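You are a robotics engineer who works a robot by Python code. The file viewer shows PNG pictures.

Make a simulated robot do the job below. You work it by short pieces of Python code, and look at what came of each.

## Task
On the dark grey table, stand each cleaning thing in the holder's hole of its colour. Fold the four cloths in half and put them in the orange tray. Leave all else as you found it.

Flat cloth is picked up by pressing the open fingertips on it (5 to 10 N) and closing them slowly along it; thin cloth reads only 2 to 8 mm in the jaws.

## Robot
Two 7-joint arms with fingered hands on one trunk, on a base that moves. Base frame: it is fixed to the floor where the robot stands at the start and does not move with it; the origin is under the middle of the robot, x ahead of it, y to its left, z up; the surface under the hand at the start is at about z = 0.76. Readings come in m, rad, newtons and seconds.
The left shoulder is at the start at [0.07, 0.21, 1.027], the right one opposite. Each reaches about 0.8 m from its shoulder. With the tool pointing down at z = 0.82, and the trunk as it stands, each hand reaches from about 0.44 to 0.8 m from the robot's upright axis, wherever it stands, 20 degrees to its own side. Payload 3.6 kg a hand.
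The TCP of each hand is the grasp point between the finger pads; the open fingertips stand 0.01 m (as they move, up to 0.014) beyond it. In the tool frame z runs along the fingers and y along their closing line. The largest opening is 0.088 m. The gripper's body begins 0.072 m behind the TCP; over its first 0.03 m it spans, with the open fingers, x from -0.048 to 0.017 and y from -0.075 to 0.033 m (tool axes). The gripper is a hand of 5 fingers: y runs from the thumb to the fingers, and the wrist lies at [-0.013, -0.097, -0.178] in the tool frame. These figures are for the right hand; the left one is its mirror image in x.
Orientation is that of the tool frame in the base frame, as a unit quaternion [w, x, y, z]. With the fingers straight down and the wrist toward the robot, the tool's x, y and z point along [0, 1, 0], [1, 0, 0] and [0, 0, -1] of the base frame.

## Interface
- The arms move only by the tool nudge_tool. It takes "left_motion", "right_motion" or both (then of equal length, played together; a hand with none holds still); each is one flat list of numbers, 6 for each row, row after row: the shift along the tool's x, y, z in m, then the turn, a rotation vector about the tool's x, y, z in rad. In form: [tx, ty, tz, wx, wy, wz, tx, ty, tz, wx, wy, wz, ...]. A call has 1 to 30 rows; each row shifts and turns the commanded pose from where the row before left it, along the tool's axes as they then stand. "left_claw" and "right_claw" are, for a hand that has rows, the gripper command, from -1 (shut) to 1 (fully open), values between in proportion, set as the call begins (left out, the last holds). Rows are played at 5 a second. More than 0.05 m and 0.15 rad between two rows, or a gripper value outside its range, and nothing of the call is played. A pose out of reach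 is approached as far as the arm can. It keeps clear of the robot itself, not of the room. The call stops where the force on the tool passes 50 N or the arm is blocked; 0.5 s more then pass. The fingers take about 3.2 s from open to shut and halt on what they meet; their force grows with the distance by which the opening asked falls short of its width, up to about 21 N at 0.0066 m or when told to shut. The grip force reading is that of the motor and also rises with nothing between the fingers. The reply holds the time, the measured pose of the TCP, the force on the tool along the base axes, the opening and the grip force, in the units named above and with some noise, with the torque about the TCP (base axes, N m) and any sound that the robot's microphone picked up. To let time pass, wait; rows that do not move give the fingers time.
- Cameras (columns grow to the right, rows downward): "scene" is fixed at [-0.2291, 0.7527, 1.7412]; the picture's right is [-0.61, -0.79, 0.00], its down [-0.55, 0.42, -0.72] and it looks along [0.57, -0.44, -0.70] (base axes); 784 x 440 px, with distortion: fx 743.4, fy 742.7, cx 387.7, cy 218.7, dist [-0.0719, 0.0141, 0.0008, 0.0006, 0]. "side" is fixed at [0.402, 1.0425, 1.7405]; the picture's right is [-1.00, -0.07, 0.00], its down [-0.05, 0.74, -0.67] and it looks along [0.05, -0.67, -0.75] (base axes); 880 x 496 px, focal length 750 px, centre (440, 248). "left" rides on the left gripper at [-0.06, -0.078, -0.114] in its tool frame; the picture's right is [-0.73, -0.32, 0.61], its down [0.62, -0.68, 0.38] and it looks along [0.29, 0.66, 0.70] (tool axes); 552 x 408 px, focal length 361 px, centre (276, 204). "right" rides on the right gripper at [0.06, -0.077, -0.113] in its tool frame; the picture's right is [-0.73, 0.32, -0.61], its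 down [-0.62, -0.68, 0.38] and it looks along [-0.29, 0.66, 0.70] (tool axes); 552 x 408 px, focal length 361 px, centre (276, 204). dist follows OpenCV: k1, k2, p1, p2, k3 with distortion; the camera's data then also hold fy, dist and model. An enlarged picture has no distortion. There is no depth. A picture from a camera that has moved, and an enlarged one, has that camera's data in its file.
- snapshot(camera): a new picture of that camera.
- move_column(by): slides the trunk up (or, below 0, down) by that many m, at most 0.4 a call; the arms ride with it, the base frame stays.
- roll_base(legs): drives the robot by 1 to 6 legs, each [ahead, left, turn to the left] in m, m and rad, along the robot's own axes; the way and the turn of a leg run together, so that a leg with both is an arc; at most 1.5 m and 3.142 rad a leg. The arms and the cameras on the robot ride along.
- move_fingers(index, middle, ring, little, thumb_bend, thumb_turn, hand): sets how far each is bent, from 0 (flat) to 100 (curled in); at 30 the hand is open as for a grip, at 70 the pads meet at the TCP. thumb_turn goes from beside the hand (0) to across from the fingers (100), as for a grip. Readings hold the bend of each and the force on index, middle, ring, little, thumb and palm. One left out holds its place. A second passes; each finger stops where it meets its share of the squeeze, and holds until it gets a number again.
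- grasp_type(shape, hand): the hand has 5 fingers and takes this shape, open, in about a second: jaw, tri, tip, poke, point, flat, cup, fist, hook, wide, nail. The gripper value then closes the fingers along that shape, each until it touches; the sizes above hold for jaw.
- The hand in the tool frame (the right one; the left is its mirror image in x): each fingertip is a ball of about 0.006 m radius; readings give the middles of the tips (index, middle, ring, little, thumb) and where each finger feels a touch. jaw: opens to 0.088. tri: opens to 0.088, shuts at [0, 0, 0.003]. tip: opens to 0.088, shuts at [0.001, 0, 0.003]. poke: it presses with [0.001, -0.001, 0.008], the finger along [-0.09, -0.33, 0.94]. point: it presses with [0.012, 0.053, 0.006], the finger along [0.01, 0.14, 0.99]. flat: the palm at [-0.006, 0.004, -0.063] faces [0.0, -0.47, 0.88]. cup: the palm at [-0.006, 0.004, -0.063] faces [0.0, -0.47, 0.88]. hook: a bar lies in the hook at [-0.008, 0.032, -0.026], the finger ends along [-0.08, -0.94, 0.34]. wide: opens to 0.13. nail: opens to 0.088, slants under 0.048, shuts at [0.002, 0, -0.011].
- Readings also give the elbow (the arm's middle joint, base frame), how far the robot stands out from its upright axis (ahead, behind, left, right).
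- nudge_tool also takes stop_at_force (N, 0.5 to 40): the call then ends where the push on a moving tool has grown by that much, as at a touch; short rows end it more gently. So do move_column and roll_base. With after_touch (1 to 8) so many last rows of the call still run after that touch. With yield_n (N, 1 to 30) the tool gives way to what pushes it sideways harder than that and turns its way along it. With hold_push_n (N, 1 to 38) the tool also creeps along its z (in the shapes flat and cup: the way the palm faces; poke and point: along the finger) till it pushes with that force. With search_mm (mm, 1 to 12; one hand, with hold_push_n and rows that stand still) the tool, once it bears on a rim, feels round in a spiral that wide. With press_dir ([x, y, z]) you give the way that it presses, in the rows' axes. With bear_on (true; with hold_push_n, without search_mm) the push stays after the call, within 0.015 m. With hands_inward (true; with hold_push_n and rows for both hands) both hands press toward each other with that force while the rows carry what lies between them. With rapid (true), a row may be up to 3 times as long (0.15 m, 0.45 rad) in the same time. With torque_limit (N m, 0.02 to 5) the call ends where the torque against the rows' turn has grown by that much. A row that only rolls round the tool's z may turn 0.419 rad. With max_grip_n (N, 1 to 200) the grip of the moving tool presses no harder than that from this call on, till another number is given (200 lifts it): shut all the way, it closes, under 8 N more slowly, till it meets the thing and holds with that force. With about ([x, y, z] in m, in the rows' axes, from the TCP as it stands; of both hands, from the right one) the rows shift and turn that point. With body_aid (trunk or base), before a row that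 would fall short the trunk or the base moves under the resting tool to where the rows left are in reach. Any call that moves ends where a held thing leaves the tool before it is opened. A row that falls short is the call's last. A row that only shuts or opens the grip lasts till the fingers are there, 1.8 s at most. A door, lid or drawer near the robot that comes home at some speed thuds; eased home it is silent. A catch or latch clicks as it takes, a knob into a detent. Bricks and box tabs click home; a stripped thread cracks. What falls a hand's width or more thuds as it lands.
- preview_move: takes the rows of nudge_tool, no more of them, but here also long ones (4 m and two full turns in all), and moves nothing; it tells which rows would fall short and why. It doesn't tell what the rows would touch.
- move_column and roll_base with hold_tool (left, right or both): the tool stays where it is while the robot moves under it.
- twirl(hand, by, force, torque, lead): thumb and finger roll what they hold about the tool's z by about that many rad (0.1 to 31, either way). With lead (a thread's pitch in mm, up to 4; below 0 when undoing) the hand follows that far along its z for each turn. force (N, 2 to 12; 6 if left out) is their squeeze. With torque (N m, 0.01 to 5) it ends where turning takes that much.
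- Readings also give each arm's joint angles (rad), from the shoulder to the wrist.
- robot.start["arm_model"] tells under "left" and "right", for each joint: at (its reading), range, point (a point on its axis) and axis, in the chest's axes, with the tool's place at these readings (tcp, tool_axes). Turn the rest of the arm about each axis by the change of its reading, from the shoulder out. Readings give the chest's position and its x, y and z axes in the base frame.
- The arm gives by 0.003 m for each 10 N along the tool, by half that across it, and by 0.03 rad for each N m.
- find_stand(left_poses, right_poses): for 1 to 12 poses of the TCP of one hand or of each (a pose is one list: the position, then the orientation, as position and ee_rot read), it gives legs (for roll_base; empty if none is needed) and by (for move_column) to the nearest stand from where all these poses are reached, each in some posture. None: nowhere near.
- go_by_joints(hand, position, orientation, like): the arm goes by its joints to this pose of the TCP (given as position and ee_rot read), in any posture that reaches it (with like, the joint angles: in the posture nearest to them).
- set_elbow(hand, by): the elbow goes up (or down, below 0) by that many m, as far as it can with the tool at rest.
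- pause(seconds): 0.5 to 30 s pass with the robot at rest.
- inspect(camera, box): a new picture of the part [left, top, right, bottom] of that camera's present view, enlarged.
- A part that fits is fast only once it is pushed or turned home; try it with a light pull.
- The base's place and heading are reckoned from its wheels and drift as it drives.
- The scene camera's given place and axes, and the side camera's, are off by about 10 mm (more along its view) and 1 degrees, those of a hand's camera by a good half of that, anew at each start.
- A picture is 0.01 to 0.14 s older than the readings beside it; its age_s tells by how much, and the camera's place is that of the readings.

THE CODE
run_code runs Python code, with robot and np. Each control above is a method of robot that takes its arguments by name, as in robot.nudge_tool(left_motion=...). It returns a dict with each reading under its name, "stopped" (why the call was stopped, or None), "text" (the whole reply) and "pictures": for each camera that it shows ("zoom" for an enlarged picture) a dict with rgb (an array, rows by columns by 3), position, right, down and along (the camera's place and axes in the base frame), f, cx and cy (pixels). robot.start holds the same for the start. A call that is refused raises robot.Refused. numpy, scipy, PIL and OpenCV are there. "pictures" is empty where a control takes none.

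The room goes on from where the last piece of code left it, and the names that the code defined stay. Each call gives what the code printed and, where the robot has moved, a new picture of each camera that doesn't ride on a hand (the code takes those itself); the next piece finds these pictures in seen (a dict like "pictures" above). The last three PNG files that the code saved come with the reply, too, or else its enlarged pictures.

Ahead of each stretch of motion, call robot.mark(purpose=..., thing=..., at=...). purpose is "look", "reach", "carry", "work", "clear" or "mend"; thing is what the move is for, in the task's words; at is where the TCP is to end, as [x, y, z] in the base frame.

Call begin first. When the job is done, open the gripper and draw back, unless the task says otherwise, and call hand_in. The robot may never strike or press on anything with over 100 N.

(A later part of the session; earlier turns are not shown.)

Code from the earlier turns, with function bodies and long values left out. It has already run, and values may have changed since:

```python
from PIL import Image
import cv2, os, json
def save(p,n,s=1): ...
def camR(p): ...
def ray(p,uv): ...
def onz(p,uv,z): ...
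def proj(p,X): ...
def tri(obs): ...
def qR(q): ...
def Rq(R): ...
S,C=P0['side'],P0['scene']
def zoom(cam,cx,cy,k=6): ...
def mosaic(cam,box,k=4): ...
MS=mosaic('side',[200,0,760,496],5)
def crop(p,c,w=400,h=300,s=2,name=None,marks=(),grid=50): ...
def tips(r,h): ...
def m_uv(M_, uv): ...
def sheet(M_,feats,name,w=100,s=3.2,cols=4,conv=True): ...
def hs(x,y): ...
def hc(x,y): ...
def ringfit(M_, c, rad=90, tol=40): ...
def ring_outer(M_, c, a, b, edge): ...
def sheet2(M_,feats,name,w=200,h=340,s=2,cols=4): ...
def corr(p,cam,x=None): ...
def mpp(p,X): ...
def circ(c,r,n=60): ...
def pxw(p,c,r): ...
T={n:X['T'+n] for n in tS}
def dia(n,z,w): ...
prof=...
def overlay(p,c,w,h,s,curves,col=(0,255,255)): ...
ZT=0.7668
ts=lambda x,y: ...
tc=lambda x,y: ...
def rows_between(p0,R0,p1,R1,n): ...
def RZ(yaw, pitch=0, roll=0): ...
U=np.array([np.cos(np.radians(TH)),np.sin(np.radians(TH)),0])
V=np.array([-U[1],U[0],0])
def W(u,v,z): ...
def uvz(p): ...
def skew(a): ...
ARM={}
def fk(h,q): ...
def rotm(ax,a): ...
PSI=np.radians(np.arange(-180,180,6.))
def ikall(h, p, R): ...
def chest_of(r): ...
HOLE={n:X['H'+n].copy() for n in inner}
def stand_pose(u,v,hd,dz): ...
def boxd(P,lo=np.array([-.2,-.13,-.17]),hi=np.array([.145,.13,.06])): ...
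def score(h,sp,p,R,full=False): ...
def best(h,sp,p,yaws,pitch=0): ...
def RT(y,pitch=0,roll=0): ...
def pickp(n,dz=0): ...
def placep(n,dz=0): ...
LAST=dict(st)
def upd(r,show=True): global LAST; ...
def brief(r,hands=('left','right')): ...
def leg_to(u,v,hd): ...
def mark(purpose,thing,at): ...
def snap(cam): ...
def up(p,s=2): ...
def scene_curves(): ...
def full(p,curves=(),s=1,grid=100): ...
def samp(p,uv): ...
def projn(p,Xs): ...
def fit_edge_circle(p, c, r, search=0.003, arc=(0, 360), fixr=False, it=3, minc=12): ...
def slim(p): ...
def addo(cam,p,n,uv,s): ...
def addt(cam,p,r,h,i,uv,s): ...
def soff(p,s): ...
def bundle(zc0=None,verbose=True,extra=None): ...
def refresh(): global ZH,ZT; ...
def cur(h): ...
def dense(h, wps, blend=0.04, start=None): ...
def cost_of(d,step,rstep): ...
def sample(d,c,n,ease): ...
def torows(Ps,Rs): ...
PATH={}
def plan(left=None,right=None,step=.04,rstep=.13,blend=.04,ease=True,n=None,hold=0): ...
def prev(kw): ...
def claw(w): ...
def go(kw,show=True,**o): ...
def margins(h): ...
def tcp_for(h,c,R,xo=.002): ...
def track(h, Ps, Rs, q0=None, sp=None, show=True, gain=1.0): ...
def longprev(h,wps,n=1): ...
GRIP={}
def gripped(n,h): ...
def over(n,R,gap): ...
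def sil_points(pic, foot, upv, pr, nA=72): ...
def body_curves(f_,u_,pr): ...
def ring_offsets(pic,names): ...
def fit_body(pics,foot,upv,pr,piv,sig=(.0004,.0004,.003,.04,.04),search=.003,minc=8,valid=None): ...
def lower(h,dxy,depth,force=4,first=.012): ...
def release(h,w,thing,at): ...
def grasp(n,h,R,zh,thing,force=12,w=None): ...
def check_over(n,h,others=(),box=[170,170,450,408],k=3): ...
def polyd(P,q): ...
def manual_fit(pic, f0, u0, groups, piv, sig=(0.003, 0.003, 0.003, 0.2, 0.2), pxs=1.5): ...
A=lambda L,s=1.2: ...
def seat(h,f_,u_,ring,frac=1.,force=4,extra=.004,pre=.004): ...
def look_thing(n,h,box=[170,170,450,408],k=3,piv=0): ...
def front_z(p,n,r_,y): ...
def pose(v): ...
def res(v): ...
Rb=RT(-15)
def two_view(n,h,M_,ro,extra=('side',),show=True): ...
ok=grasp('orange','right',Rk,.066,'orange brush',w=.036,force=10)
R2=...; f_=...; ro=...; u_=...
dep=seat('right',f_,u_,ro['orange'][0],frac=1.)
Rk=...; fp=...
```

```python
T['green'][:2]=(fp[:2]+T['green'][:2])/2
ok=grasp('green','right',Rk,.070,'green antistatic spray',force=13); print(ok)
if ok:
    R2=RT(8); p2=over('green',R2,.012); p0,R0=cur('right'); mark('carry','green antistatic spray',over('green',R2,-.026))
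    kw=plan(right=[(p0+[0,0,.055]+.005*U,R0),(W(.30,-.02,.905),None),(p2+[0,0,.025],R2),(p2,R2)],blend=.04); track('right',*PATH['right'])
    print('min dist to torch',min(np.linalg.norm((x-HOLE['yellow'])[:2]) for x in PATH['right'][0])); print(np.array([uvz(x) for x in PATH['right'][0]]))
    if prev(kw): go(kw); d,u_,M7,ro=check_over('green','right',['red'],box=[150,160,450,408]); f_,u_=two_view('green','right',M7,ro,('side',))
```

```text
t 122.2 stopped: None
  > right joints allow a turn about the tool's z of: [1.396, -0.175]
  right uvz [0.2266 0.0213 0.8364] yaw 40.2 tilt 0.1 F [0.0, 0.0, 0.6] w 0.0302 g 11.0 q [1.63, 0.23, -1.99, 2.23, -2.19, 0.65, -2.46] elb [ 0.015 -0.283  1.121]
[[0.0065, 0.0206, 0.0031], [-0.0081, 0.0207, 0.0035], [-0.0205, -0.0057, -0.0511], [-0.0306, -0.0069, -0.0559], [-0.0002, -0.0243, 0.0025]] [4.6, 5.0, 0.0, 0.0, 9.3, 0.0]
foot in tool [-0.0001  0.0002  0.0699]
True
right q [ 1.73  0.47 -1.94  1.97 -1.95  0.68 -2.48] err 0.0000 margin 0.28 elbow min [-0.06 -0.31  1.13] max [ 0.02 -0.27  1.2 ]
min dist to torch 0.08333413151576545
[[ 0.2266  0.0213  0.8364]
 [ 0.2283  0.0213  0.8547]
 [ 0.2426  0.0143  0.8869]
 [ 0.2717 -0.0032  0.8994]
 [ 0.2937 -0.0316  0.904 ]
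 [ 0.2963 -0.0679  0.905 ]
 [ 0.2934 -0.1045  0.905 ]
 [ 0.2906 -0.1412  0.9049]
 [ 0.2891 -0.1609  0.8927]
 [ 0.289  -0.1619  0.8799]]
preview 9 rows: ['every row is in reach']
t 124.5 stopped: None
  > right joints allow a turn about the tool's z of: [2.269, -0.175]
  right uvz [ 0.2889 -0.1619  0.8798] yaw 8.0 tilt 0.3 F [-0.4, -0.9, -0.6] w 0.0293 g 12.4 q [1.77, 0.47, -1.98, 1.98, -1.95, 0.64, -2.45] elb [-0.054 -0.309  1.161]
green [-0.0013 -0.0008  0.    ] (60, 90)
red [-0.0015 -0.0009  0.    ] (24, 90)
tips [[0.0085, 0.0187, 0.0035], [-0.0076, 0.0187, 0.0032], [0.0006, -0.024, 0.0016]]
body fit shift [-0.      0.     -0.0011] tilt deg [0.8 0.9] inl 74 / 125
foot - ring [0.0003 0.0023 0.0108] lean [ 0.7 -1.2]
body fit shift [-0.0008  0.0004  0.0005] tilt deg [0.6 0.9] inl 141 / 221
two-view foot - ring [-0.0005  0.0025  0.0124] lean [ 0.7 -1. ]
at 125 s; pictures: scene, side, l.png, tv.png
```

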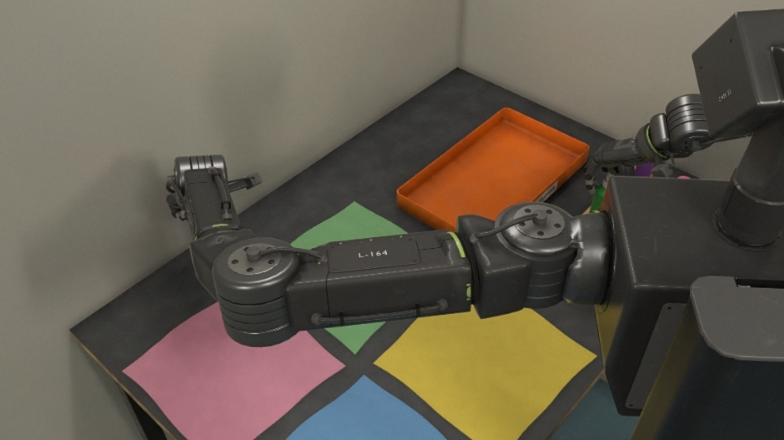

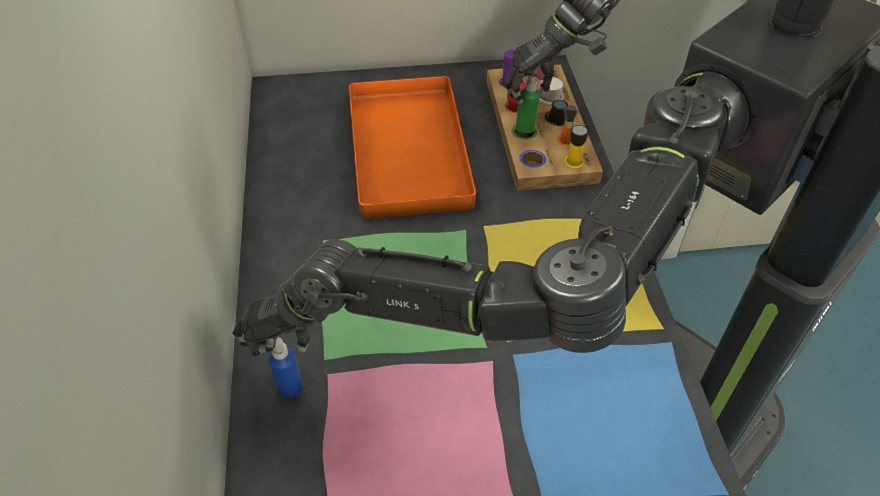

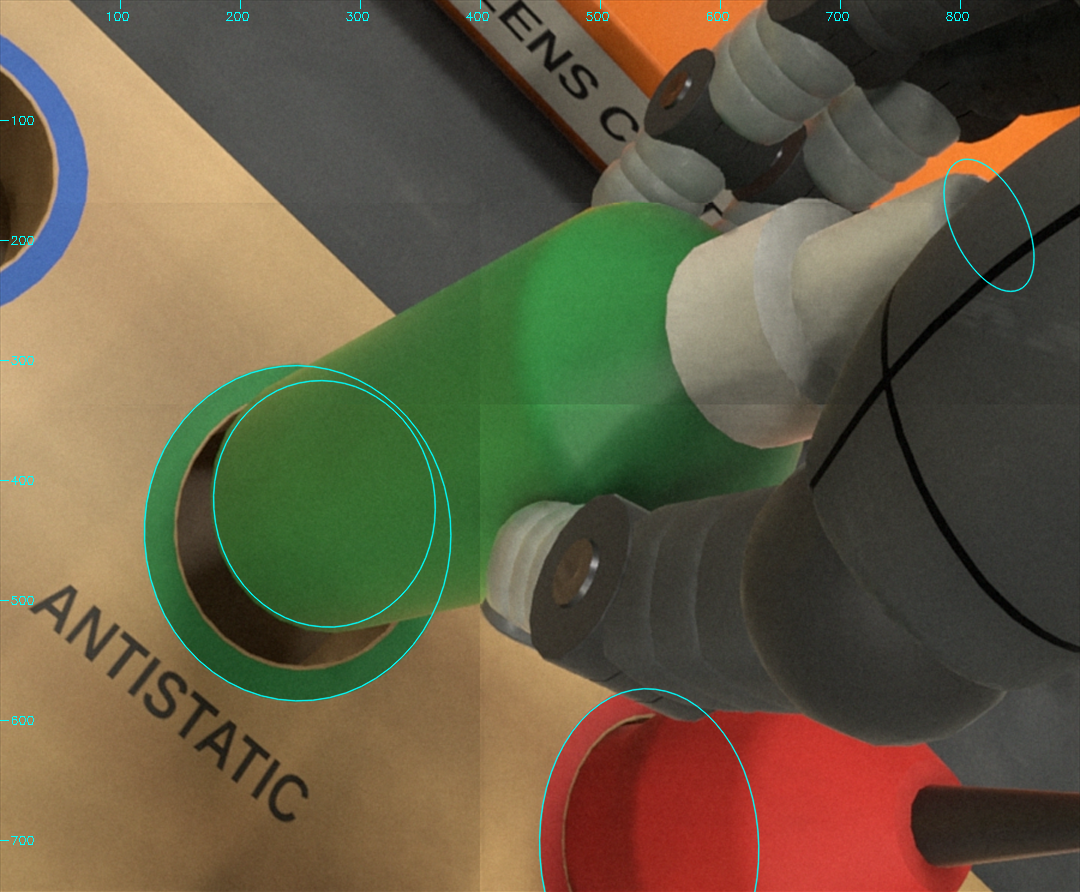

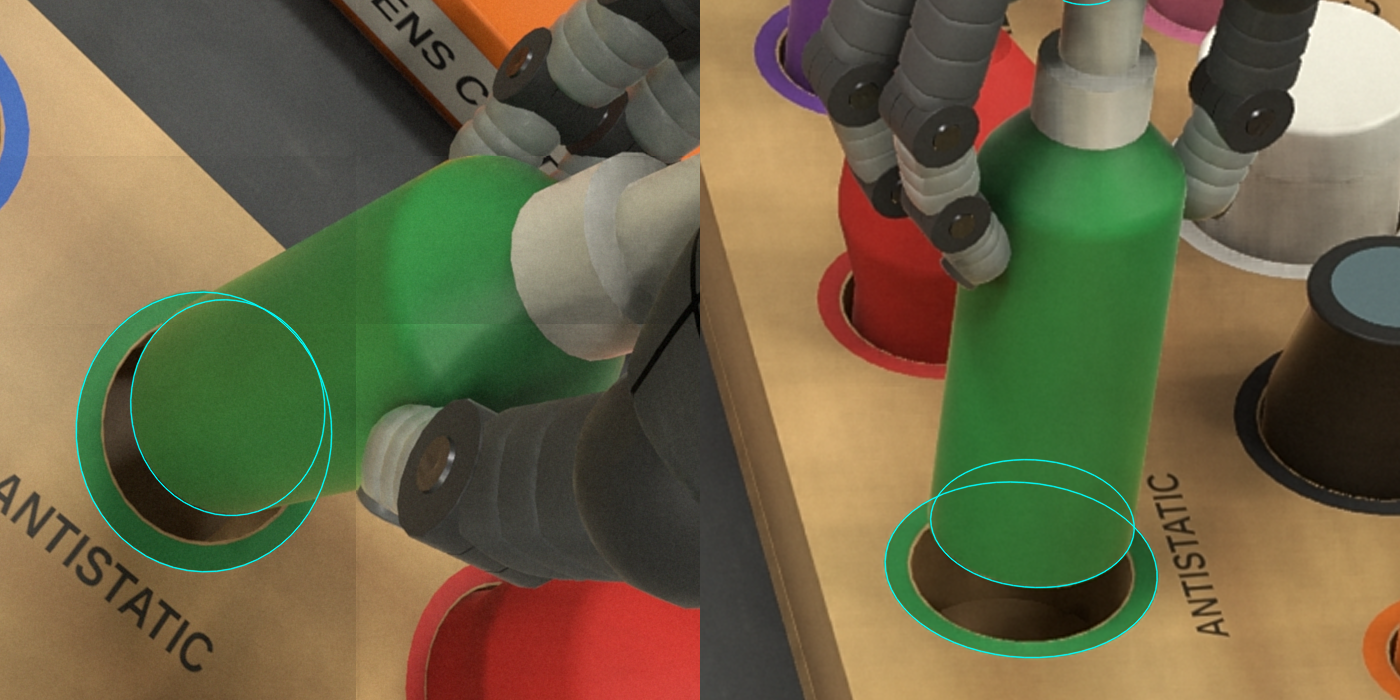

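```python
mark('carry','green antistatic spray',over('green',R2,-.026)); dep=seat('right',f_,u_,ro['green'][0],frac=1.); os.rename('l.png','s.png')
if dep>.022:
    p0,R0=cur('right')
    r=release('right',.052,'green antistatic spray',W(.25,-.31,.96)); print(r['right_width'])
    pg=np.array([T['blue'][0],T['blue'][1],ZT+.070]); mark('reach','blue lens spray',pg)
    kw=plan(right=[(p0+[0,0,.115],R0),(W(.25,-.31,.96),RT(-45))],left=[(pg,Rb)],blend=.035); track('right',*PATH['right']); print(np.array([uvz(x) for x in PATH['right'][0]]))
    if prev(kw):
        r=go(kw); r=go(dict(left_motion=[0.]*6),left_claw=-1,max_grip_n=13); print(r['left_fingertips'],r['left_finger forces']); gripped('blue','left'); GRIP['blue']['zh']=.07
```

```text
t 127.2 stopped: stopped in row 10 (right hand): the force on the tool changed by as much as was asked; the commanded pose now lies on the row's line, as far along as the tool got
  > right joints allow a turn about the tool's z of: [2.443, -0.175]
  > stopped in row 10 (right hand): the force on the tool changed by as much as was asked; the commanded pose now lies on the row's line, as far along as the tool got
  right uvz [ 0.2892 -0.1627  0.844 ] yaw 8.1 tilt 1.1 F [0.0, -0.4, 1.6] w 0.0294 g 13.3 q [1.68, 0.45, -2.02, 1.96, -2.12, 0.62, -2.37] elb [-0.049 -0.311  1.138]
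foot below ring 0.02341053317873265 fingers [6.1, 7.3, 0.0, 0.0, 13.4, 0.1]
0.0528
right q [ 1.92  0.63 -1.93  1.92 -2.    1.11 -1.81] err 0.0000 margin 0.31 elbow min [-0.11 -0.31  1.13] max [-0.05 -0.31  1.2 ]
[[ 0.2884 -0.1634  0.8437]
 [ 0.2885 -0.1633  0.8624]
 [ 0.2888 -0.163   0.8997]
 [ 0.2887 -0.1642  0.937 ]
 [ 0.2852 -0.1778  0.9553]
 [ 0.281  -0.1934  0.9591]
 [ 0.2759 -0.2126  0.9593]
 [ 0.2708 -0.2319  0.9595]
 [ 0.2657 -0.2512  0.9596]
 [ 0.2605 -0.2705  0.9597]
 [ 0.2554 -0.2898  0.9599]
 [ 0.2518 -0.3033  0.96  ]
 [ 0.25   -0.31    0.96  ]]
preview 12 rows: ['every row is in reach']
t 132.1 stopped: None
  > left joints allow a turn about the tool's z of: [0.0, -1.222]
  > right joints allow a turn about the tool's z of: [1.571, -0.698]
  left uvz [0.7413 0.3425 0.8363] yaw -14.7 tilt 0.2 F [0.9, -0.1, 1.1] w 0.0547 g 0.0 q [1.49, 1.86, -1.85, 1.44, 1.42, -0.6, 0.35] elb [0.391 0.478 1.113]
  right uvz [ 0.2495 -0.3094  0.9603] yaw -45.3 tilt 0.3 F [0.2, -0.1, 0.7] w 0.0528 g 0.1 q [1.98, 0.61, -1.99, 1.94, -1.98, 1.07, -1.78] elb [-0.107 -0.308  1.211]
t 134.0 stopped: None
  > left joints allow a turn about the tool's z of: [0.0, -1.222]
  left uvz [0.7415 0.3424 0.8362] yaw -14.8 tilt 0.2 F [1.1, 0.0, 0.9] w 0.0282 g 12.8 q [1.49, 1.86, -1.85, 1.44, 1.42, -0.6, 0.35] elb [0.391 0.478 1.113]
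[[-0.0078, 0.0201, 0.0037], [0.0083, 0.0198, 0.004], [0.0206, -0.006, -0.05], [0.0296, -0.0072, -0.0559], [0.0002, -0.0237, 0.0024]] [6.5, 6.5, 0.0, 0.1, 12.9, 0.0]
foot in tool [-0.0006  0.      0.0697]
at 134 s; pictures: scene, side, s.png
```

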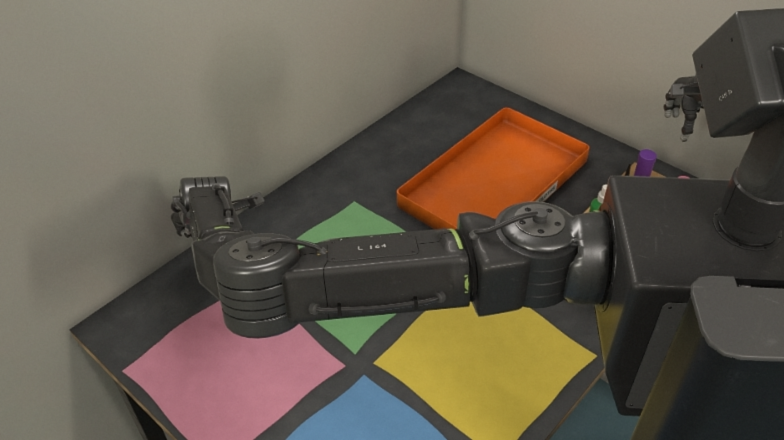

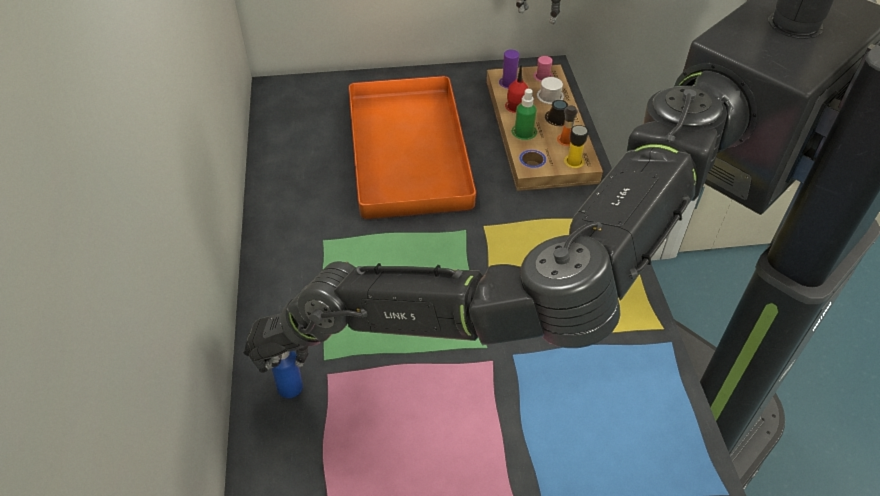

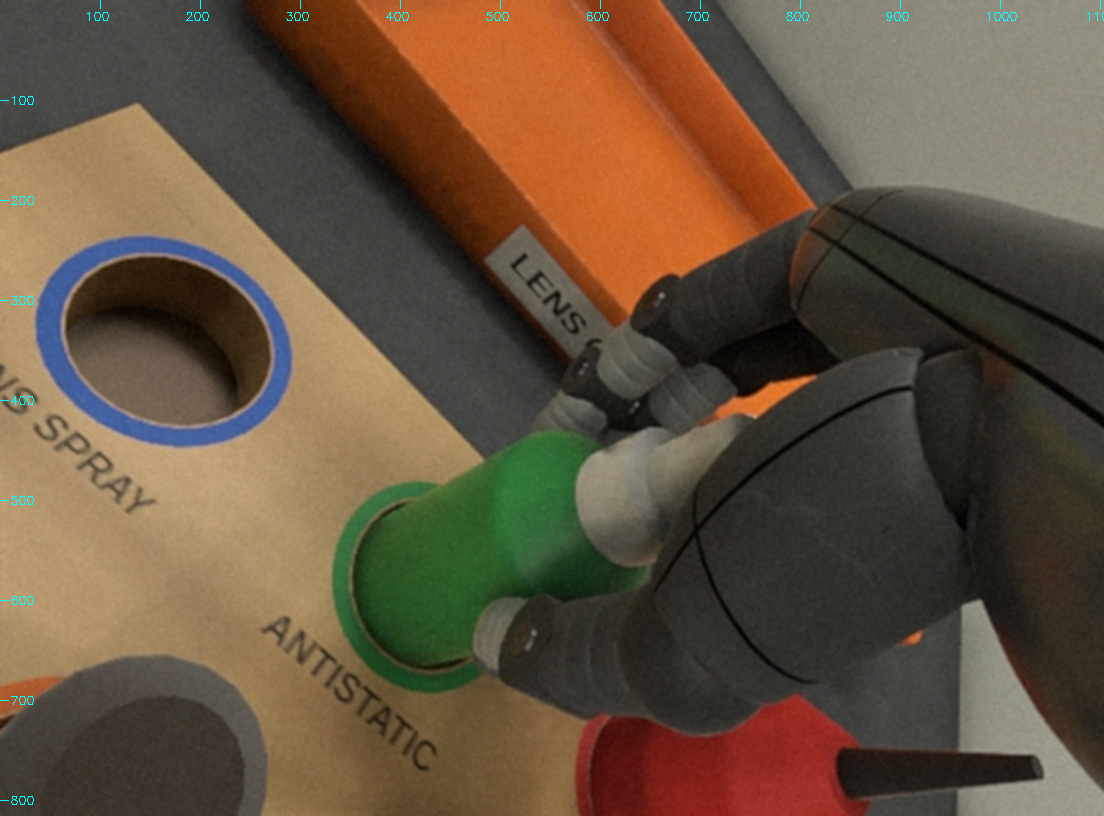

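```python
R2=RT(-118); p2=over('blue',R2,.012); p0,R0=cur('left'); mark('carry','blue lens spray',over('blue',R2,-.026))
kw=plan(left=[(p0+[0,0,.07]-.01*U,R0),(W(.42,.0,.91),None),(p2+[0,0,.03],R2),(p2,R2)],blend=.05); track('left',*PATH['left'])
if prev(kw): go(kw); d,u_,M7,ro=check_over('blue','left',['yellow','orange'],box=[150,160,450,408])
```

```text
left q [ 1.2   0.99 -1.38  2.3   1.24 -0.97  0.16] err 0.0000 margin 0.15 elbow min [0.36 0.25 1.05] max [0.49 0.5  1.16]
preview 19 rows: ['every row is in reach']
t 138.8 stopped: None
  > left joints allow a turn about the tool's z of: [3.142, -2.793]
  left uvz [ 0.2866 -0.0806  0.8787] yaw -118.4 tilt 0.1 F [0.3, -0.2, -0.5] w 0.0279 g 13.3 q [1.46, 1.0, -1.68, 2.32, 1.25, -0.83, 0.23] elb [0.497 0.246 1.093]
blue [-0.0006  0.0004  0.    ] (59, 90)
yellow [-0.0004  0.0005  0.    ] (29, 90)
orange [-0.0003  0.0006  0.    ] (42, 90)
tips [[-0.0078, 0.0201, 0.0037], [0.0064, 0.0189, 0.003], [0.0002, -0.0237, 0.0024]]
body fit shift [-0.0002  0.0001 -0.0015] tilt deg [1.6 0.3] inl 75 / 110
foot - ring [-0.0024  0.0033  0.0095] lean [ 0.1 -1.4]
at 139 s; pictures: scene, side, l.png
```

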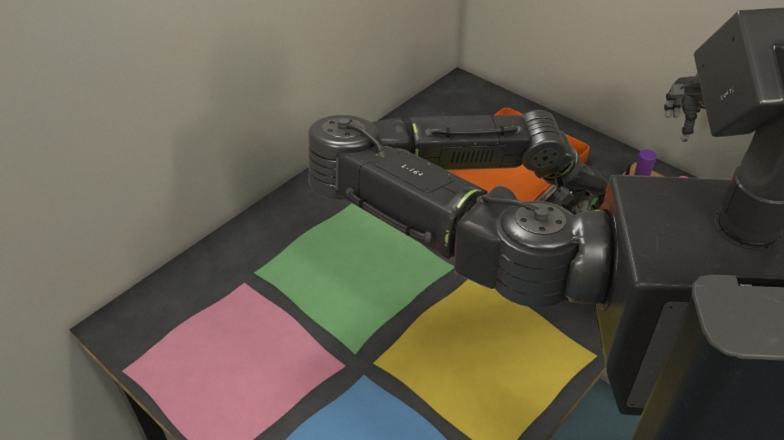

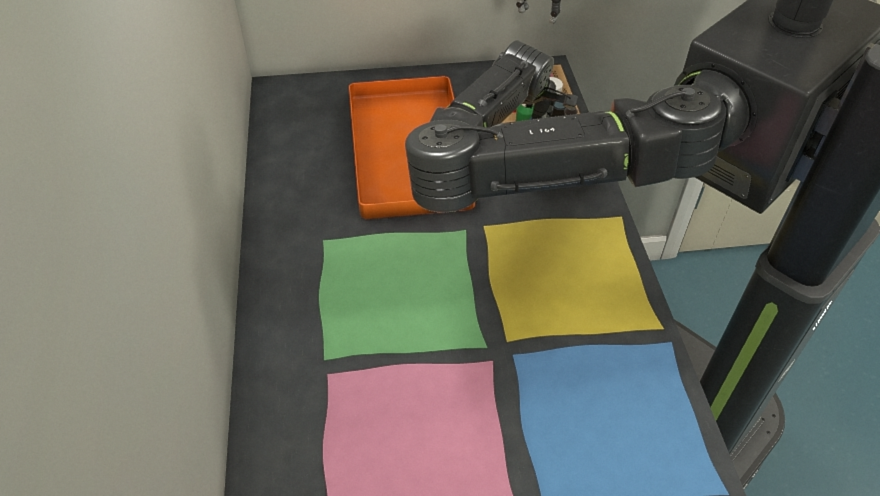

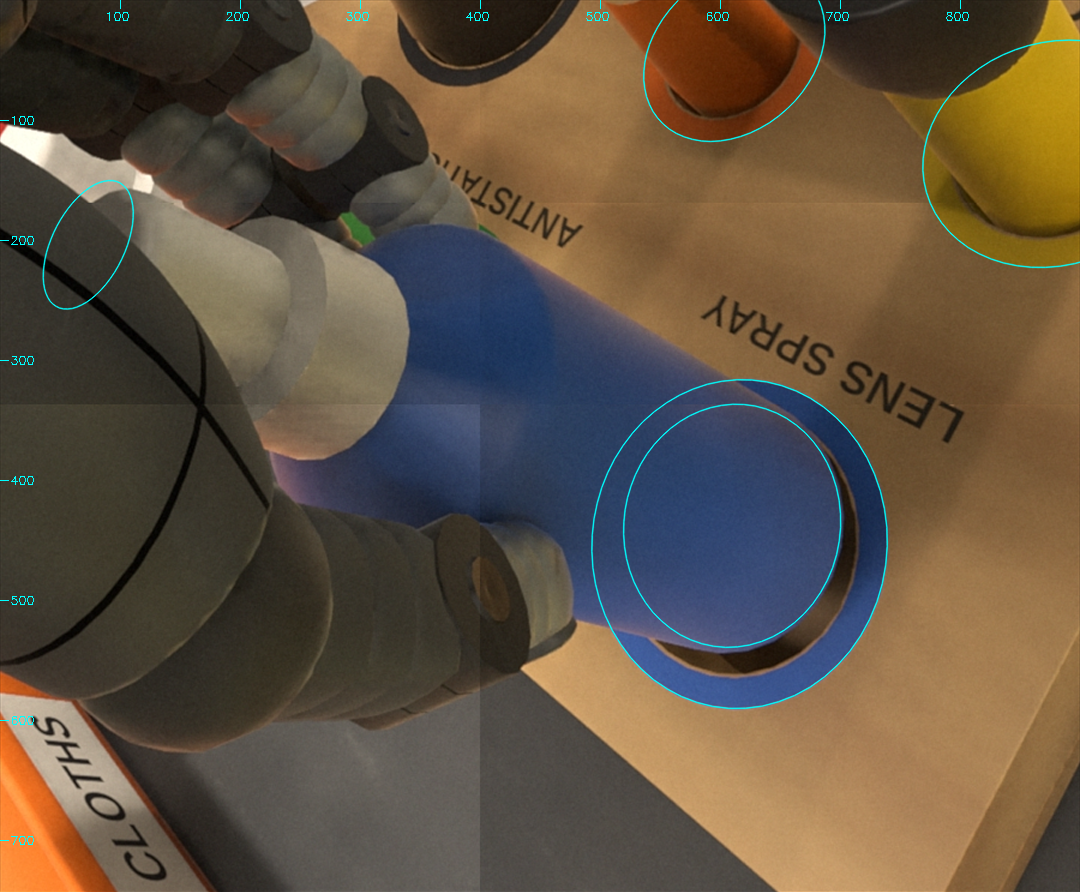

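```python
c7=corr(M7,'left'); p,R=cur('left')
f_,u_=fit_body([c7],p+R@(GRIP['blue']['foot']+[0,-.0015,0]),R@GRIP['blue']['up'],prof['blue'],.07,sig=(.0007,.0007,.002,.04,.04)); print(uvz(f_-ro['blue'][0]),np.degrees(uvz(u_)[:2]))
mark('carry','blue lens spray',over('blue',R2,-.026)); dep=seat('left',f_,u_,ro['blue'][0],frac=1.)
```

```text
body fit shift [-0.0007  0.0002 -0.0016] tilt deg [0.1 0.2] inl 77 / 123
[-0.0024  0.0031  0.0093] [0.2828 0.072 ]
t 141.4 stopped: stopped in row 9 (left hand): the force on the tool changed by as much as was asked; the commanded pose now lies on the row's line, as far along as the tool got
  > left joints allow a turn about the tool's z of: [3.316, -0.873]
  > stopped in row 9 (left hand): the force on the tool changed by as much as was asked; the commanded pose now lies on the row's line, as far along as the tool got
  left uvz [ 0.2896 -0.0835  0.8439] yaw -118.4 tilt 0.6 F [0.3, -1.1, 1.9] w 0.0283 g 13.3 q [1.38, 0.98, -1.71, 2.28, 1.14, -0.79, 0.23] elb [0.496 0.242 1.076]
foot below ring 0.025462363408180422 fingers [7.4, 6.9, 0.1, 0.0, 13.0, 0.0]
at 141 s; pictures: scene, side, l.png
```

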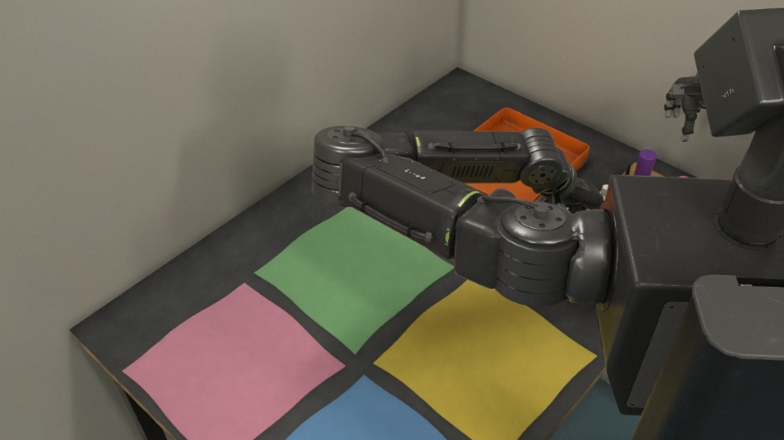

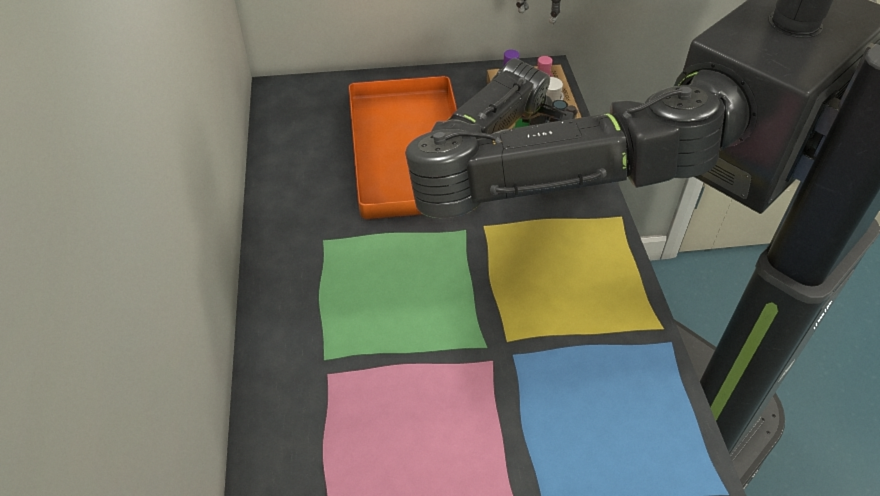

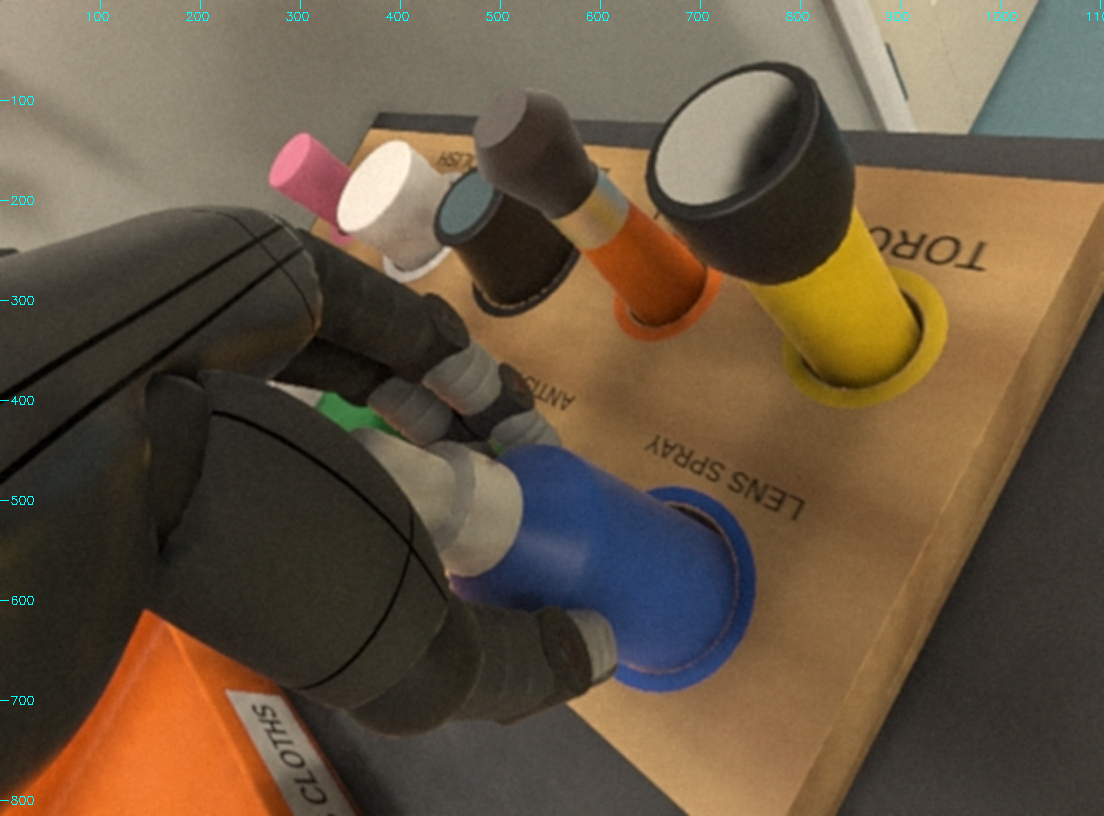

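```python
SEP=.186
def pair(u,v,z,pitch=0,sep=SEP,yaw=0):
    R=RT(yaw,pitch); e=rotm('z',np.radians(yaw))@V; return {'left':(W(u,v,z)+e*sep/2,R),'right':(W(u,v,z)-e*sep/2,R)}
def simseq(stand,poses,q0,show=True):
    sp=stand_pose(*stand); qs={}; txt=''
    for h in('left','right'):
        p,R,_,_=fk(h,q0[h]); start=(sp[0]+sp[1]@p,sp[1]@R); d_=dense(h,[x[h] for x in poses],.02,start=start); c=cost_of(d_,.04,.13)
        o=track(h,*sample(d_,c,int(c[-1])+2,False),q0=q0[h],sp=sp,show=False); qs[h]=o[-1][0]; E=np.array([uvz(x[1]) for x in o])
        txt+=' | %s err %.3f mar %.2f q4min %.2f elb v %.2f z %.2f'%(h[0],max(x[3] for x in o),min(x[4] for x in o[2:]),min(x[0][3] for x in o),E[:,1].min(),E[:,2].min())
    if show: print(stand,txt)
    return qs
q0={h:np.array(LAST[h+'_joint angles']) for h in('left','right')}
lay=lambda pt:[pair(.50,.176,.95),pair(.44,-.15,.95),pair(.44,-.15,.88),pair(.55,-.15,.79,pt),pair(.575,-.15,.8,pt),pair(.57,-.15,.93)]
for stand in[(.03,.13,-20,.09),(.05,.13,-20,.09),(.05,.13,-20,.04),(.04,.10,-15,.09),(.06,.12,-15,.09),(.04,.15,-28,.09),(.06,.16,-28,.09)]:
    q1=simseq(stand,[pair(.563,.176,.93)],q0,False); simseq(stand,[pair(.563,.176,.775),pair(.563,.176,.93)]+lay(-20),q1)
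stand=(.05,.13,-20,.09); q1=simseq(stand,[pair(.563,.176,.93)],q0,False); print(q1)
for nm,(u,v),cands in[('yellow',(.279,.176),[(-.23,.13,-20),(-.19,.13,-10),(-.2,.2,-20)]),('blue',(.277,.45),[(-.23,.40,-20),(-.2,.3,0)]),('pink',(.562,.447),[(.03,.3,-20),(.0,.3,0),(.05,.25,-10),(.05,.2,0)])]:
    for c in cands:
        st_=c+(.09,); print(nm,end=' '); simseq(st_,[pair(u,v,.93),pair(u,v,.775),pair(u,v,.95)],q1)
```

```text
(0.03, 0.13, -20, 0.09)  | l err 0.022 mar 0.00 q4min 1.25 elb v 0.18 z 1.07 | r err 0.000 mar 0.13 q4min 1.03 elb v -0.39 z 1.08
(0.05, 0.13, -20, 0.09)  | l err 0.031 mar 0.00 q4min 1.34 elb v 0.17 z 1.07 | r err 0.000 mar 0.20 q4min 1.17 elb v -0.40 z 1.08
(0.05, 0.13, -20, 0.04)  | l err 0.031 mar 0.00 q4min 1.39 elb v 0.18 z 1.04 | r err 0.000 mar 0.21 q4min 1.22 elb v -0.40 z 1.06
(0.04, 0.1, -15, 0.09)  | l err 0.015 mar 0.00 q4min 1.31 elb v 0.17 z 1.07 | r err 0.000 mar 0.27 q4min 1.29 elb v -0.42 z 1.08
(0.06, 0.12, -15, 0.09)  | l err 0.019 mar 0.00 q4min 1.31 elb v 0.17 z 1.07 | r err 0.000 mar 0.21 q4min 1.37 elb v -0.41 z 1.08
(0.04, 0.15, -28, 0.09)  | l err 0.063 mar 0.00 q4min 1.40 elb v 0.16 z 1.08 | r err 0.002 mar 0.00 q4min 0.77 elb v -0.37 z 1.07
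(0.06, 0.16, -28, 0.09)  | l err 0.070 mar 0.00 q4min 1.43 elb v 0.16 z 1.07 | r err 0.000 mar 0.00 q4min 0.93 elb v -0.36 z 1.07
{'left': array([ 1.4482,  1.4006, -1.4805,  2.3612,  0.9068, -1.4089,  1.3639]), 'right': array([ 1.8773,  0.0094, -1.9311,  1.6205, -1.9516,  1.038 , -1.6845])}
yellow (-0.23, 0.13, -20, 0.09)  | l err 0.007 mar 0.00 q4min 2.24 elb v 0.54 z 1.07 | r err 0.000 mar 0.35 q4min 1.52 elb v -0.17 z 1.10
yellow (-0.19, 0.13, -10, 0.09)  | l err 0.001 mar 0.00 q4min 2.26 elb v 0.55 z 1.07 | r err 0.000 mar 0.28 q4min 1.62 elb v -0.19 z 1.12
yellow (-0.2, 0.2, -20, 0.09)  | l err 0.011 mar 0.00 q4min 2.29 elb v 0.55 z 1.08 | r err 0.000 mar 0.35 q4min 1.62 elb v -0.17 z 1.10
blue (-0.23, 0.4, -20, 0.09)  | l err 0.007 mar 0.00 q4min 2.25 elb v 0.82 z 1.07 | r err 0.000 mar 0.35 q4min 1.52 elb v 0.10 z 1.10
blue (-0.2, 0.3, 0, 0.09)  | l err 0.000 mar 0.13 q4min 2.10 elb v 0.78 z 1.06 | r err 0.000 mar 0.25 q4min 1.62 elb v 0.08 z 1.14
pink (0.03, 0.3, -20, 0.09)  | l err 0.000 mar 0.18 q4min 2.11 elb v 0.73 z 1.10 | r err 0.000 mar 0.06 q4min 1.12 elb v -0.00 z 1.07
pink (0.0, 0.3, 0, 0.09)  | l err 0.000 mar 0.14 q4min 1.76 elb v 0.74 z 1.05 | r err 0.000 mar 0.28 q4min 1.41 elb v 0.08 z 1.10
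pink (0.05, 0.25, -10, 0.09)  | l err 0.000 mar 0.25 q4min 2.04 elb v 0.72 z 1.08 | r err 0.000 mar 0.12 q4min 1.26 elb v 0.00 z 1.08
pink (0.05, 0.2, 0, 0.09)  | l err 0.000 mar 0.25 q4min 1.86 elb v 0.69 z 1.06 | r err 0.000 mar 0.17 q4min 1.27 elb v 0.01 z 1.10
at 141 s; pictures: none, as the robot has not moved
```

```python
def pose_eval(stand,poses):
    sp=stand_pose(*stand); out={}
    for h in('left','right'):
        ms=[];ev=[]
        for x in poses:
            o=score(h,sp,*x[h],full=True)
            if o is None: ms.append(-1);ev.append(0);continue
            cp,cR=sp; Q,E,Wc,m=ikall(h,cR.T@(x[h][0]-cp),cR.T@x[h][1]); ok=(np.degrees(PSI)>=60)&(np.degrees(PSI)<=135)
            br=(Q[...,5]<0) if h=='left' else (Q[...,5]>0); mm=np.where(br&ok[None],m,-1).max(0); ms.append(mm.max()); Ew=E@cR.T+cp; ev.append((Ew@V)[ok].min())
        out[h]=(min(ms),min(ev))
    return out
res=[]
TRAYP=lambda vc,pt:[pair(.46,vc+.1,.95),pair(.44,vc,.93),pair(.55,vc,.79,pt),pair(.575,vc,.8,pt),pair(.57,vc,.92)]
GREENP=[pair(.563,.176,.775),pair(.563,.176,.94)]
for u in(-.06,-.03,0,.03,.06):
  for v in(.06,.1,.14,.18):
    for hd in(-25,-15,-5):
      for dz in(.09,.15,.21,.27):
        a=pose_eval((u,v,hd,dz),TRAYP(-.15,-15)); b=pose_eval((u,v,hd,dz),GREENP)
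        res.append((min(a['left'][0],a['right'][0],b['left'][0],b['right'][0],(a['right'][1]+.39)*8+.15),(u,v,hd,dz),np.round([a['left'][0],a['right'][0],a['right'][1],b['left'][0],b['right'][0]],2)))
res.sort(key=lambda r:-r[0])
for r in res[:15]: print(round(r[0],2),r[1],r[2])
```

```text
0.16 (0.03, 0.14, -15, 0.15) [ 0.18  0.16 -0.39  0.29  0.43]
0.15 (0.06, 0.14, -15, 0.21) [ 0.15  0.23 -0.39  0.26  0.31]
0.14 (0.06, 0.14, -15, 0.15) [ 0.14  0.24 -0.39  0.2   0.38]
0.13 (0.03, 0.14, -15, 0.09) [ 0.13  0.2  -0.39  0.3   0.45]
0.12 (0.03, 0.14, -5, 0.09) [ 0.12  0.2  -0.38  0.35  0.41]
0.11 (0.06, 0.18, -15, 0.15) [ 0.11  0.11 -0.35  0.24  0.35]
0.1 (0.06, 0.14, -15, 0.09) [ 0.1   0.23 -0.39  0.18  0.44]
0.09 (0.06, 0.14, -5, 0.09) [ 0.11  0.09 -0.38  0.31  0.36]
0.09 (0.06, 0.18, -15, 0.09) [ 0.09  0.14 -0.35  0.21  0.43]
0.08 (0.06, 0.14, -25, 0.15) [ 0.1   0.11 -0.38  0.08  0.32]
0.08 (0.06, 0.14, -5, 0.15) [ 0.08  0.11 -0.38  0.33  0.32]
0.07 (0, 0.14, -15, 0.09) [ 0.17  0.07 -0.38  0.35  0.45]
0.06 (0.06, 0.14, -25, 0.09) [ 0.06  0.16 -0.38  0.06  0.34]
0.05 (0.06, 0.14, -15, 0.27) [ 0.14  0.05 -0.38  0.3   0.26]
0.05 (0.03, 0.14, -15, 0.21) [ 0.19  0.05 -0.38  0.32  0.36]
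at 141 s; pictures: none, as the robot has not moved
```

```python
Image.fromarray(np.hstack([crop(MS,(235,250),260,500,1.6,grid=50),crop(corr(mosaic('scene',[430,0,490,80],5),'scene'),(150,200),300,400,2,grid=50)])).save('a.png')
WC=mosaic('scene',[430,0,490,80],5)
def darkline(p,rows,x0,x1):
    g=cv2.GaussianBlur(p['rgb'].astype(np.float32).mean(2),(0,0),2); return [(x0+int(g[y,x0:x1].argmin()),y) for y in rows]
a=darkline(MS,range(20,340,40),160,270); b=darkline(WC,range(20,320,40),100,200); print(a,b)
def plane_hit(p,uv): d=camR(p)@ray(p,uv); return np.asarray(p['position'])[:2],d[:2]/np.linalg.norm(d[:2])
A_=np.zeros((2,2));b_=np.zeros(2)
for p,L in((corr(MS,'side'),a),(corr(WC,'scene'),b)):
    for uv in L:
        o,d=plane_hit(p,uv);M=np.eye(2)-np.outer(d,d);A_+=M;b_+=M@o
print('room corner',uvz(np.r_[np.linalg.solve(A_,b_),0]))
cc0=corr(C,'scene'); print('skirting at floor',[uvz(onz(cc0,uv,0)) for uv in[(640,405),(665,423)]])
def q_at(stand,pose,psi):
    sp=stand_pose(*stand); out={}
    for h in('left','right'):
        Q,E,Wc,m=ikall(h,sp[1].T@(pose[h][0]-sp[0]),sp[1].T@pose[h][1]); j=np.argmin(abs(np.degrees(PSI)-psi[h])); br=(Q[:,j,5]<0) if h=='left' else (Q[:,j,5]>0); out[h]=Q[np.argmax(np.where(br,m[:,j],-9)),j]
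    return out
_tr=track
def track(h,Ps,Rs,q0=None,sp=None,show=True,gain=.25): return _tr(h,Ps,Rs,q0,sp,show,gain)
seq=lambda pt,vc:[pair(.563,.176,.775),pair(.563,.176,.93),pair(.47,vc+.05,.95),pair(.45,vc,.9),pair(.55,vc,.79,pt),pair(.575,vc,.8,pt),pair(.57,vc,.9),pair(.563,.176,.9)]
for stand in[(.03,.14,-15,.15),(.02,.12,-15,.15),(0,.1,-15,.13),(-.02,.08,-15,.09),(.02,.11,-10,.15),(.04,.11,-12,.2)]:
    for ps in(110,130): print(ps,end=' '); simseq(stand,seq(-15,-.147),q_at(stand,pair(.563,.176,.85),dict(left=ps,right=ps)))
```

```text
[(178, 20), (186, 60), (195, 100), (205, 140), (213, 180), (223, 220), (232, 260), (241, 300)] [(164, 20), (161, 60), (159, 100), (156, 140), (155, 180), (152, 220), (150, 260), (147, 300)]
room corner [ 0.8339 -0.4562  0.    ]
skirting at floor [array([ 0.1592, -0.4469,  0.    ]), array([ 0.0824, -0.4416,  0.    ])]
110 (0.03, 0.14, -15, 0.15)  | l err 0.001 mar 0.00 q4min 1.01 elb v 0.20 z 1.12 | r err 0.000 mar 0.21 q4min 1.10 elb v -0.38 z 1.11
130 (0.03, 0.14, -15, 0.15)  | l err 0.313 mar 0.00 q4min 1.57 elb v 0.40 z 1.25 | r err 0.000 mar 0.21 q4min 1.10 elb v -0.38 z 1.12
110 (0.02, 0.12, -15, 0.15)  | l err 0.002 mar 0.00 q4min 1.06 elb v 0.20 z 1.12 | r err 0.000 mar 0.24 q4min 1.07 elb v -0.39 z 1.11
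130 (0.02, 0.12, -15, 0.15)  | l err 0.297 mar 0.00 q4min 1.56 elb v 0.38 z 1.25 | r err 0.000 mar 0.24 q4min 1.08 elb v -0.39 z 1.12
110 (0, 0.1, -15, 0.13)  | l err 0.000 mar 0.00 q4min 1.09 elb v 0.20 z 1.11 | r err 0.000 mar 0.24 q4min 1.02 elb v -0.40 z 1.10
130 (0, 0.1, -15, 0.13)  | l err 0.271 mar 0.00 q4min 1.51 elb v 0.36 z 1.22 | r err 0.000 mar 0.24 q4min 1.02 elb v -0.40 z 1.11
110 (-0.02, 0.08, -15, 0.09)  | l err 0.000 mar 0.01 q4min 1.14 elb v 0.20 z 1.10 | r err 0.000 mar 0.23 q4min 0.98 elb v -0.41 z 1.08
130 (-0.02, 0.08, -15, 0.09)  | l err 0.232 mar 0.00 q4min 1.46 elb v 0.34 z 1.19 | r err 0.000 mar 0.18 q4min 0.99 elb v -0.41 z 1.08
110 (0.02, 0.11, -10, 0.15)  | l err 0.000 mar 0.00 q4min 0.96 elb v 0.20 z 1.11 | r err 0.000 mar 0.27 q4min 1.22 elb v -0.41 z 1.11
130 (0.02, 0.11, -10, 0.15)  | l err 0.325 mar 0.00 q4min 1.58 elb v 0.40 z 1.25 | r err 0.000 mar 0.27 q4min 1.22 elb v -0.41 z 1.13
110 (0.04, 0.11, -12, 0.2)  | l err 0.005 mar 0.00 q4min 0.98 elb v 0.19 z 1.13 | r err 0.000 mar 0.27 q4min 1.16 elb v -0.40 z 1.13
130 (0.04, 0.11, -12, 0.2)  | l err 0.002 mar 0.00 q4min 0.98 elb v 0.19 z 1.13 | r err 0.000 mar 0.27 q4min 1.16 elb v -0.40 z 1.15
at 141 s; pictures: a.png
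```

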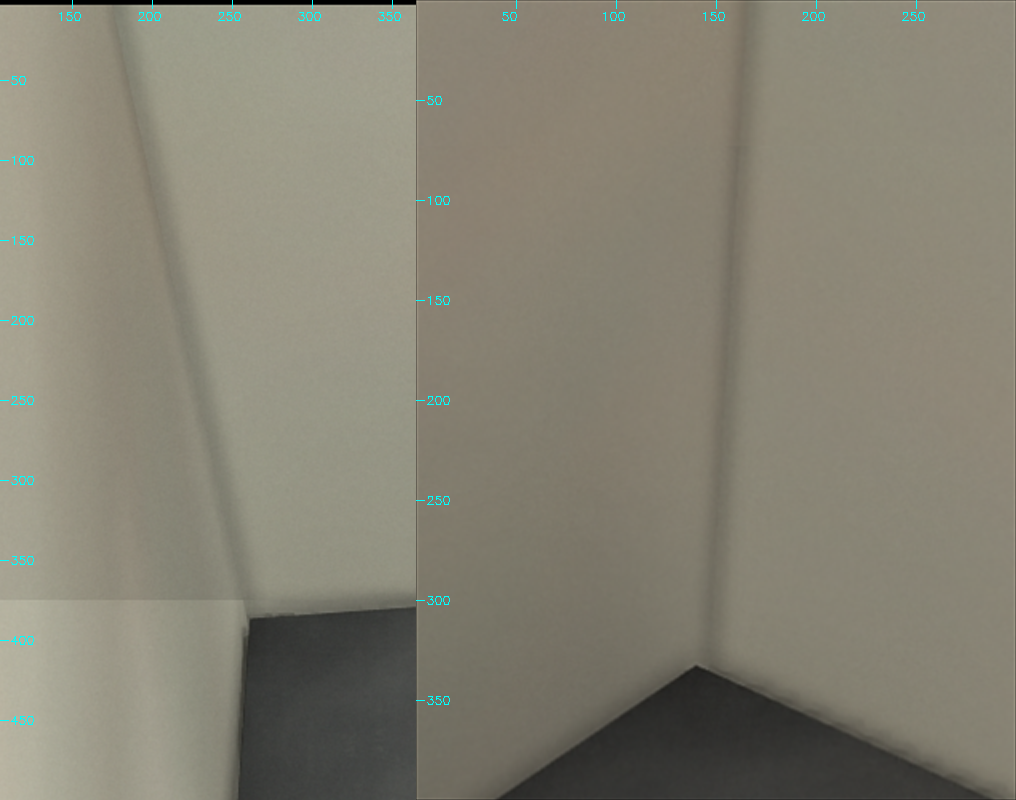

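```python
def pose_eval(stand,poses,lo=85,hi=130):
    sp=stand_pose(*stand); cp,cR=sp; out={}; ok=(np.degrees(PSI)>=lo)&(np.degrees(PSI)<=hi)
    for h in('left','right'):
        ms=[];ev=[];jj=[]
        for x in poses:
            o=ikall(h,cR.T@(x[h][0]-cp),cR.T@x[h][1])
            if o is None: ms.append(-1);ev.append(0);jj.append(4);continue
            Q,E,Wc,m=o; br=(Q[...,5]<0) if h=='left' else (Q[...,5]>0); mm=np.where(br&ok[None],m,-1); i=np.unravel_index(mm.argmax(),mm.shape); ms.append(mm.max()); ev.append(((E@cR.T+cp)@V)[ok].min())
            rg=ARM[h]['rng']; mj=np.minimum(Q[i]-rg[:,0],rg[:,1]-Q[i]); mj[3]=min(mj[3],Q[i][3]-.3); jj.append(int(mj.argmin())+1)
        k=int(np.argmin(ms)); out[h]=(min(ms),min(ev),k,jj[k])
    return out
TRAYP=lambda vc:[pair(.5,.0,.95,-8),pair(.47,vc,.94,-10),pair(.45,vc,.89,-10),pair(.55,vc,.79,-18),pair(.57,vc,.8,-18),pair(.57,vc,.9,-10)]
res=[]
for u in(0,.03,.06,.09,.12):
  for v in(.12,.15,.18,.21):
    for hd in(-30,-22,-15,-8):
      for dz in(.09,.15,.21,.27):
        a=pose_eval((u,v,hd,dz),TRAYP(-.147))
        res.append((min(a['left'][0],a['right'][0],(a['right'][1]+.385)*8+.1),(u,v,hd,dz),a))
res.sort(key=lambda r:-r[0])
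for r in res[:14]:
    b=pose_eval(r[1],[pair(.563,.176,.775),pair(.563,.176,.88),pair(.55,.13,.94,-5)]); print(round(r[0],2),r[1],{h:np.round(x,2).tolist() for h,x in r[2].items()},'green',{h:np.round(x,2).tolist() for h,x in b.items()})
```

```text
0.19 (0.06, 0.15, -15, 0.15) {'left': [0.21, 0.19, 1.0, 6.0], 'right': [0.22, -0.37, 4.0, 7.0]} green {'left': [0.24, 0.47, 2.0, 6.0], 'right': [0.38, -0.23, 0.0, 3.0]}
0.18 (0.09, 0.15, -15, 0.21) {'left': [0.19, 0.17, 2.0, 6.0], 'right': [0.3, -0.37, 4.0, 7.0]} green {'left': [0.21, 0.46, 2.0, 6.0], 'right': [0.23, -0.24, 0.0, 5.0]}
0.17 (0.09, 0.15, -15, 0.27) {'left': [0.19, 0.16, 2.0, 6.0], 'right': [0.17, -0.37, 4.0, 7.0]} green {'left': [0.23, 0.44, 2.0, 6.0], 'right': [0.16, -0.23, 0.0, 5.0]}
0.17 (0.06, 0.15, -8, 0.15) {'left': [0.17, 0.19, 2.0, 2.0], 'right': [0.32, -0.37, 4.0, 7.0]} green {'left': [0.28, 0.47, 2.0, 3.0], 'right': [0.33, -0.24, 0.0, 5.0]}
0.17 (0.03, 0.15, -8, 0.09) {'left': [0.17, 0.19, 4.0, 2.0], 'right': [0.22, -0.37, 4.0, 7.0]} green {'left': [0.32, 0.47, 2.0, 3.0], 'right': [0.43, -0.23, 2.0, 6.0]}
0.16 (0.09, 0.15, -22, 0.15) {'left': [0.16, 0.17, 1.0, 6.0], 'right': [0.23, -0.37, 4.0, 7.0]} green {'left': [0.06, 0.47, 2.0, 4.0], 'right': [0.35, -0.23, 0.0, 5.0]}
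0.16 (0.09, 0.15, -22, 0.21) {'left': [0.21, 0.15, 0.0, 6.0], 'right': [0.16, -0.37, 4.0, 7.0]} green {'left': [0.13, 0.45, 2.0, 4.0], 'right': [0.28, -0.23, 0.0, 2.0]}
0.16 (0.12, 0.15, -15, 0.27) {'left': [0.16, 0.14, 2.0, 6.0], 'right': [0.36, -0.38, 4.0, 7.0]} green {'left': [0.16, 0.44, 2.0, 6.0], 'right': [0.12, -0.24, 0.0, 5.0]}
0.16 (0.12, 0.15, -22, 0.21) {'left': [0.16, 0.14, 0.0, 6.0], 'right': [0.31, -0.37, 4.0, 7.0]} green {'left': [0.03, 0.45, 2.0, 4.0], 'right': [0.22, -0.24, 0.0, 5.0]}
0.16 (0.09, 0.15, -15, 0.15) {'left': [0.18, 0.18, 1.0, 6.0], 'right': [0.34, -0.38, 4.0, 7.0]} green {'left': [0.15, 0.47, 2.0, 4.0], 'right': [0.33, -0.24, 0.0, 5.0]}
0.16 (0.06, 0.15, -8, 0.09) {'left': [0.16, 0.2, 1.0, 6.0], 'right': [0.32, -0.38, 4.0, 7.0]} green {'left': [0.3, 0.48, 1.0, 3.0], 'right': [0.39, -0.24, 1.0, 6.0]}
0.16 (0.12, 0.15, -22, 0.27) {'left': [0.16, 0.13, 0.0, 3.0], 'right': [0.19, -0.37, 4.0, 7.0]} green {'left': [0.13, 0.44, 2.0, 6.0], 'right': [0.15, -0.23, 0.0, 5.0]}
0.15 (0.12, 0.15, -15, 0.21) {'left': [0.16, 0.16, 2.0, 6.0], 'right': [0.28, -0.38, 0.0, 4.0]} green {'left': [0.12, 0.45, 2.0, 4.0], 'right': [0.19, -0.25, 0.0, 3.0]}
0.15 (0.12, 0.18, -22, 0.21) {'left': [0.17, 0.15, 0.0, 6.0], 'right': [0.15, -0.35, 4.0, 7.0]} green {'left': [0.08, 0.44, 2.0, 4.0], 'right': [0.2, -0.23, 0.0, 3.0]}
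at 141 s; pictures: none, as the robot has not moved
```

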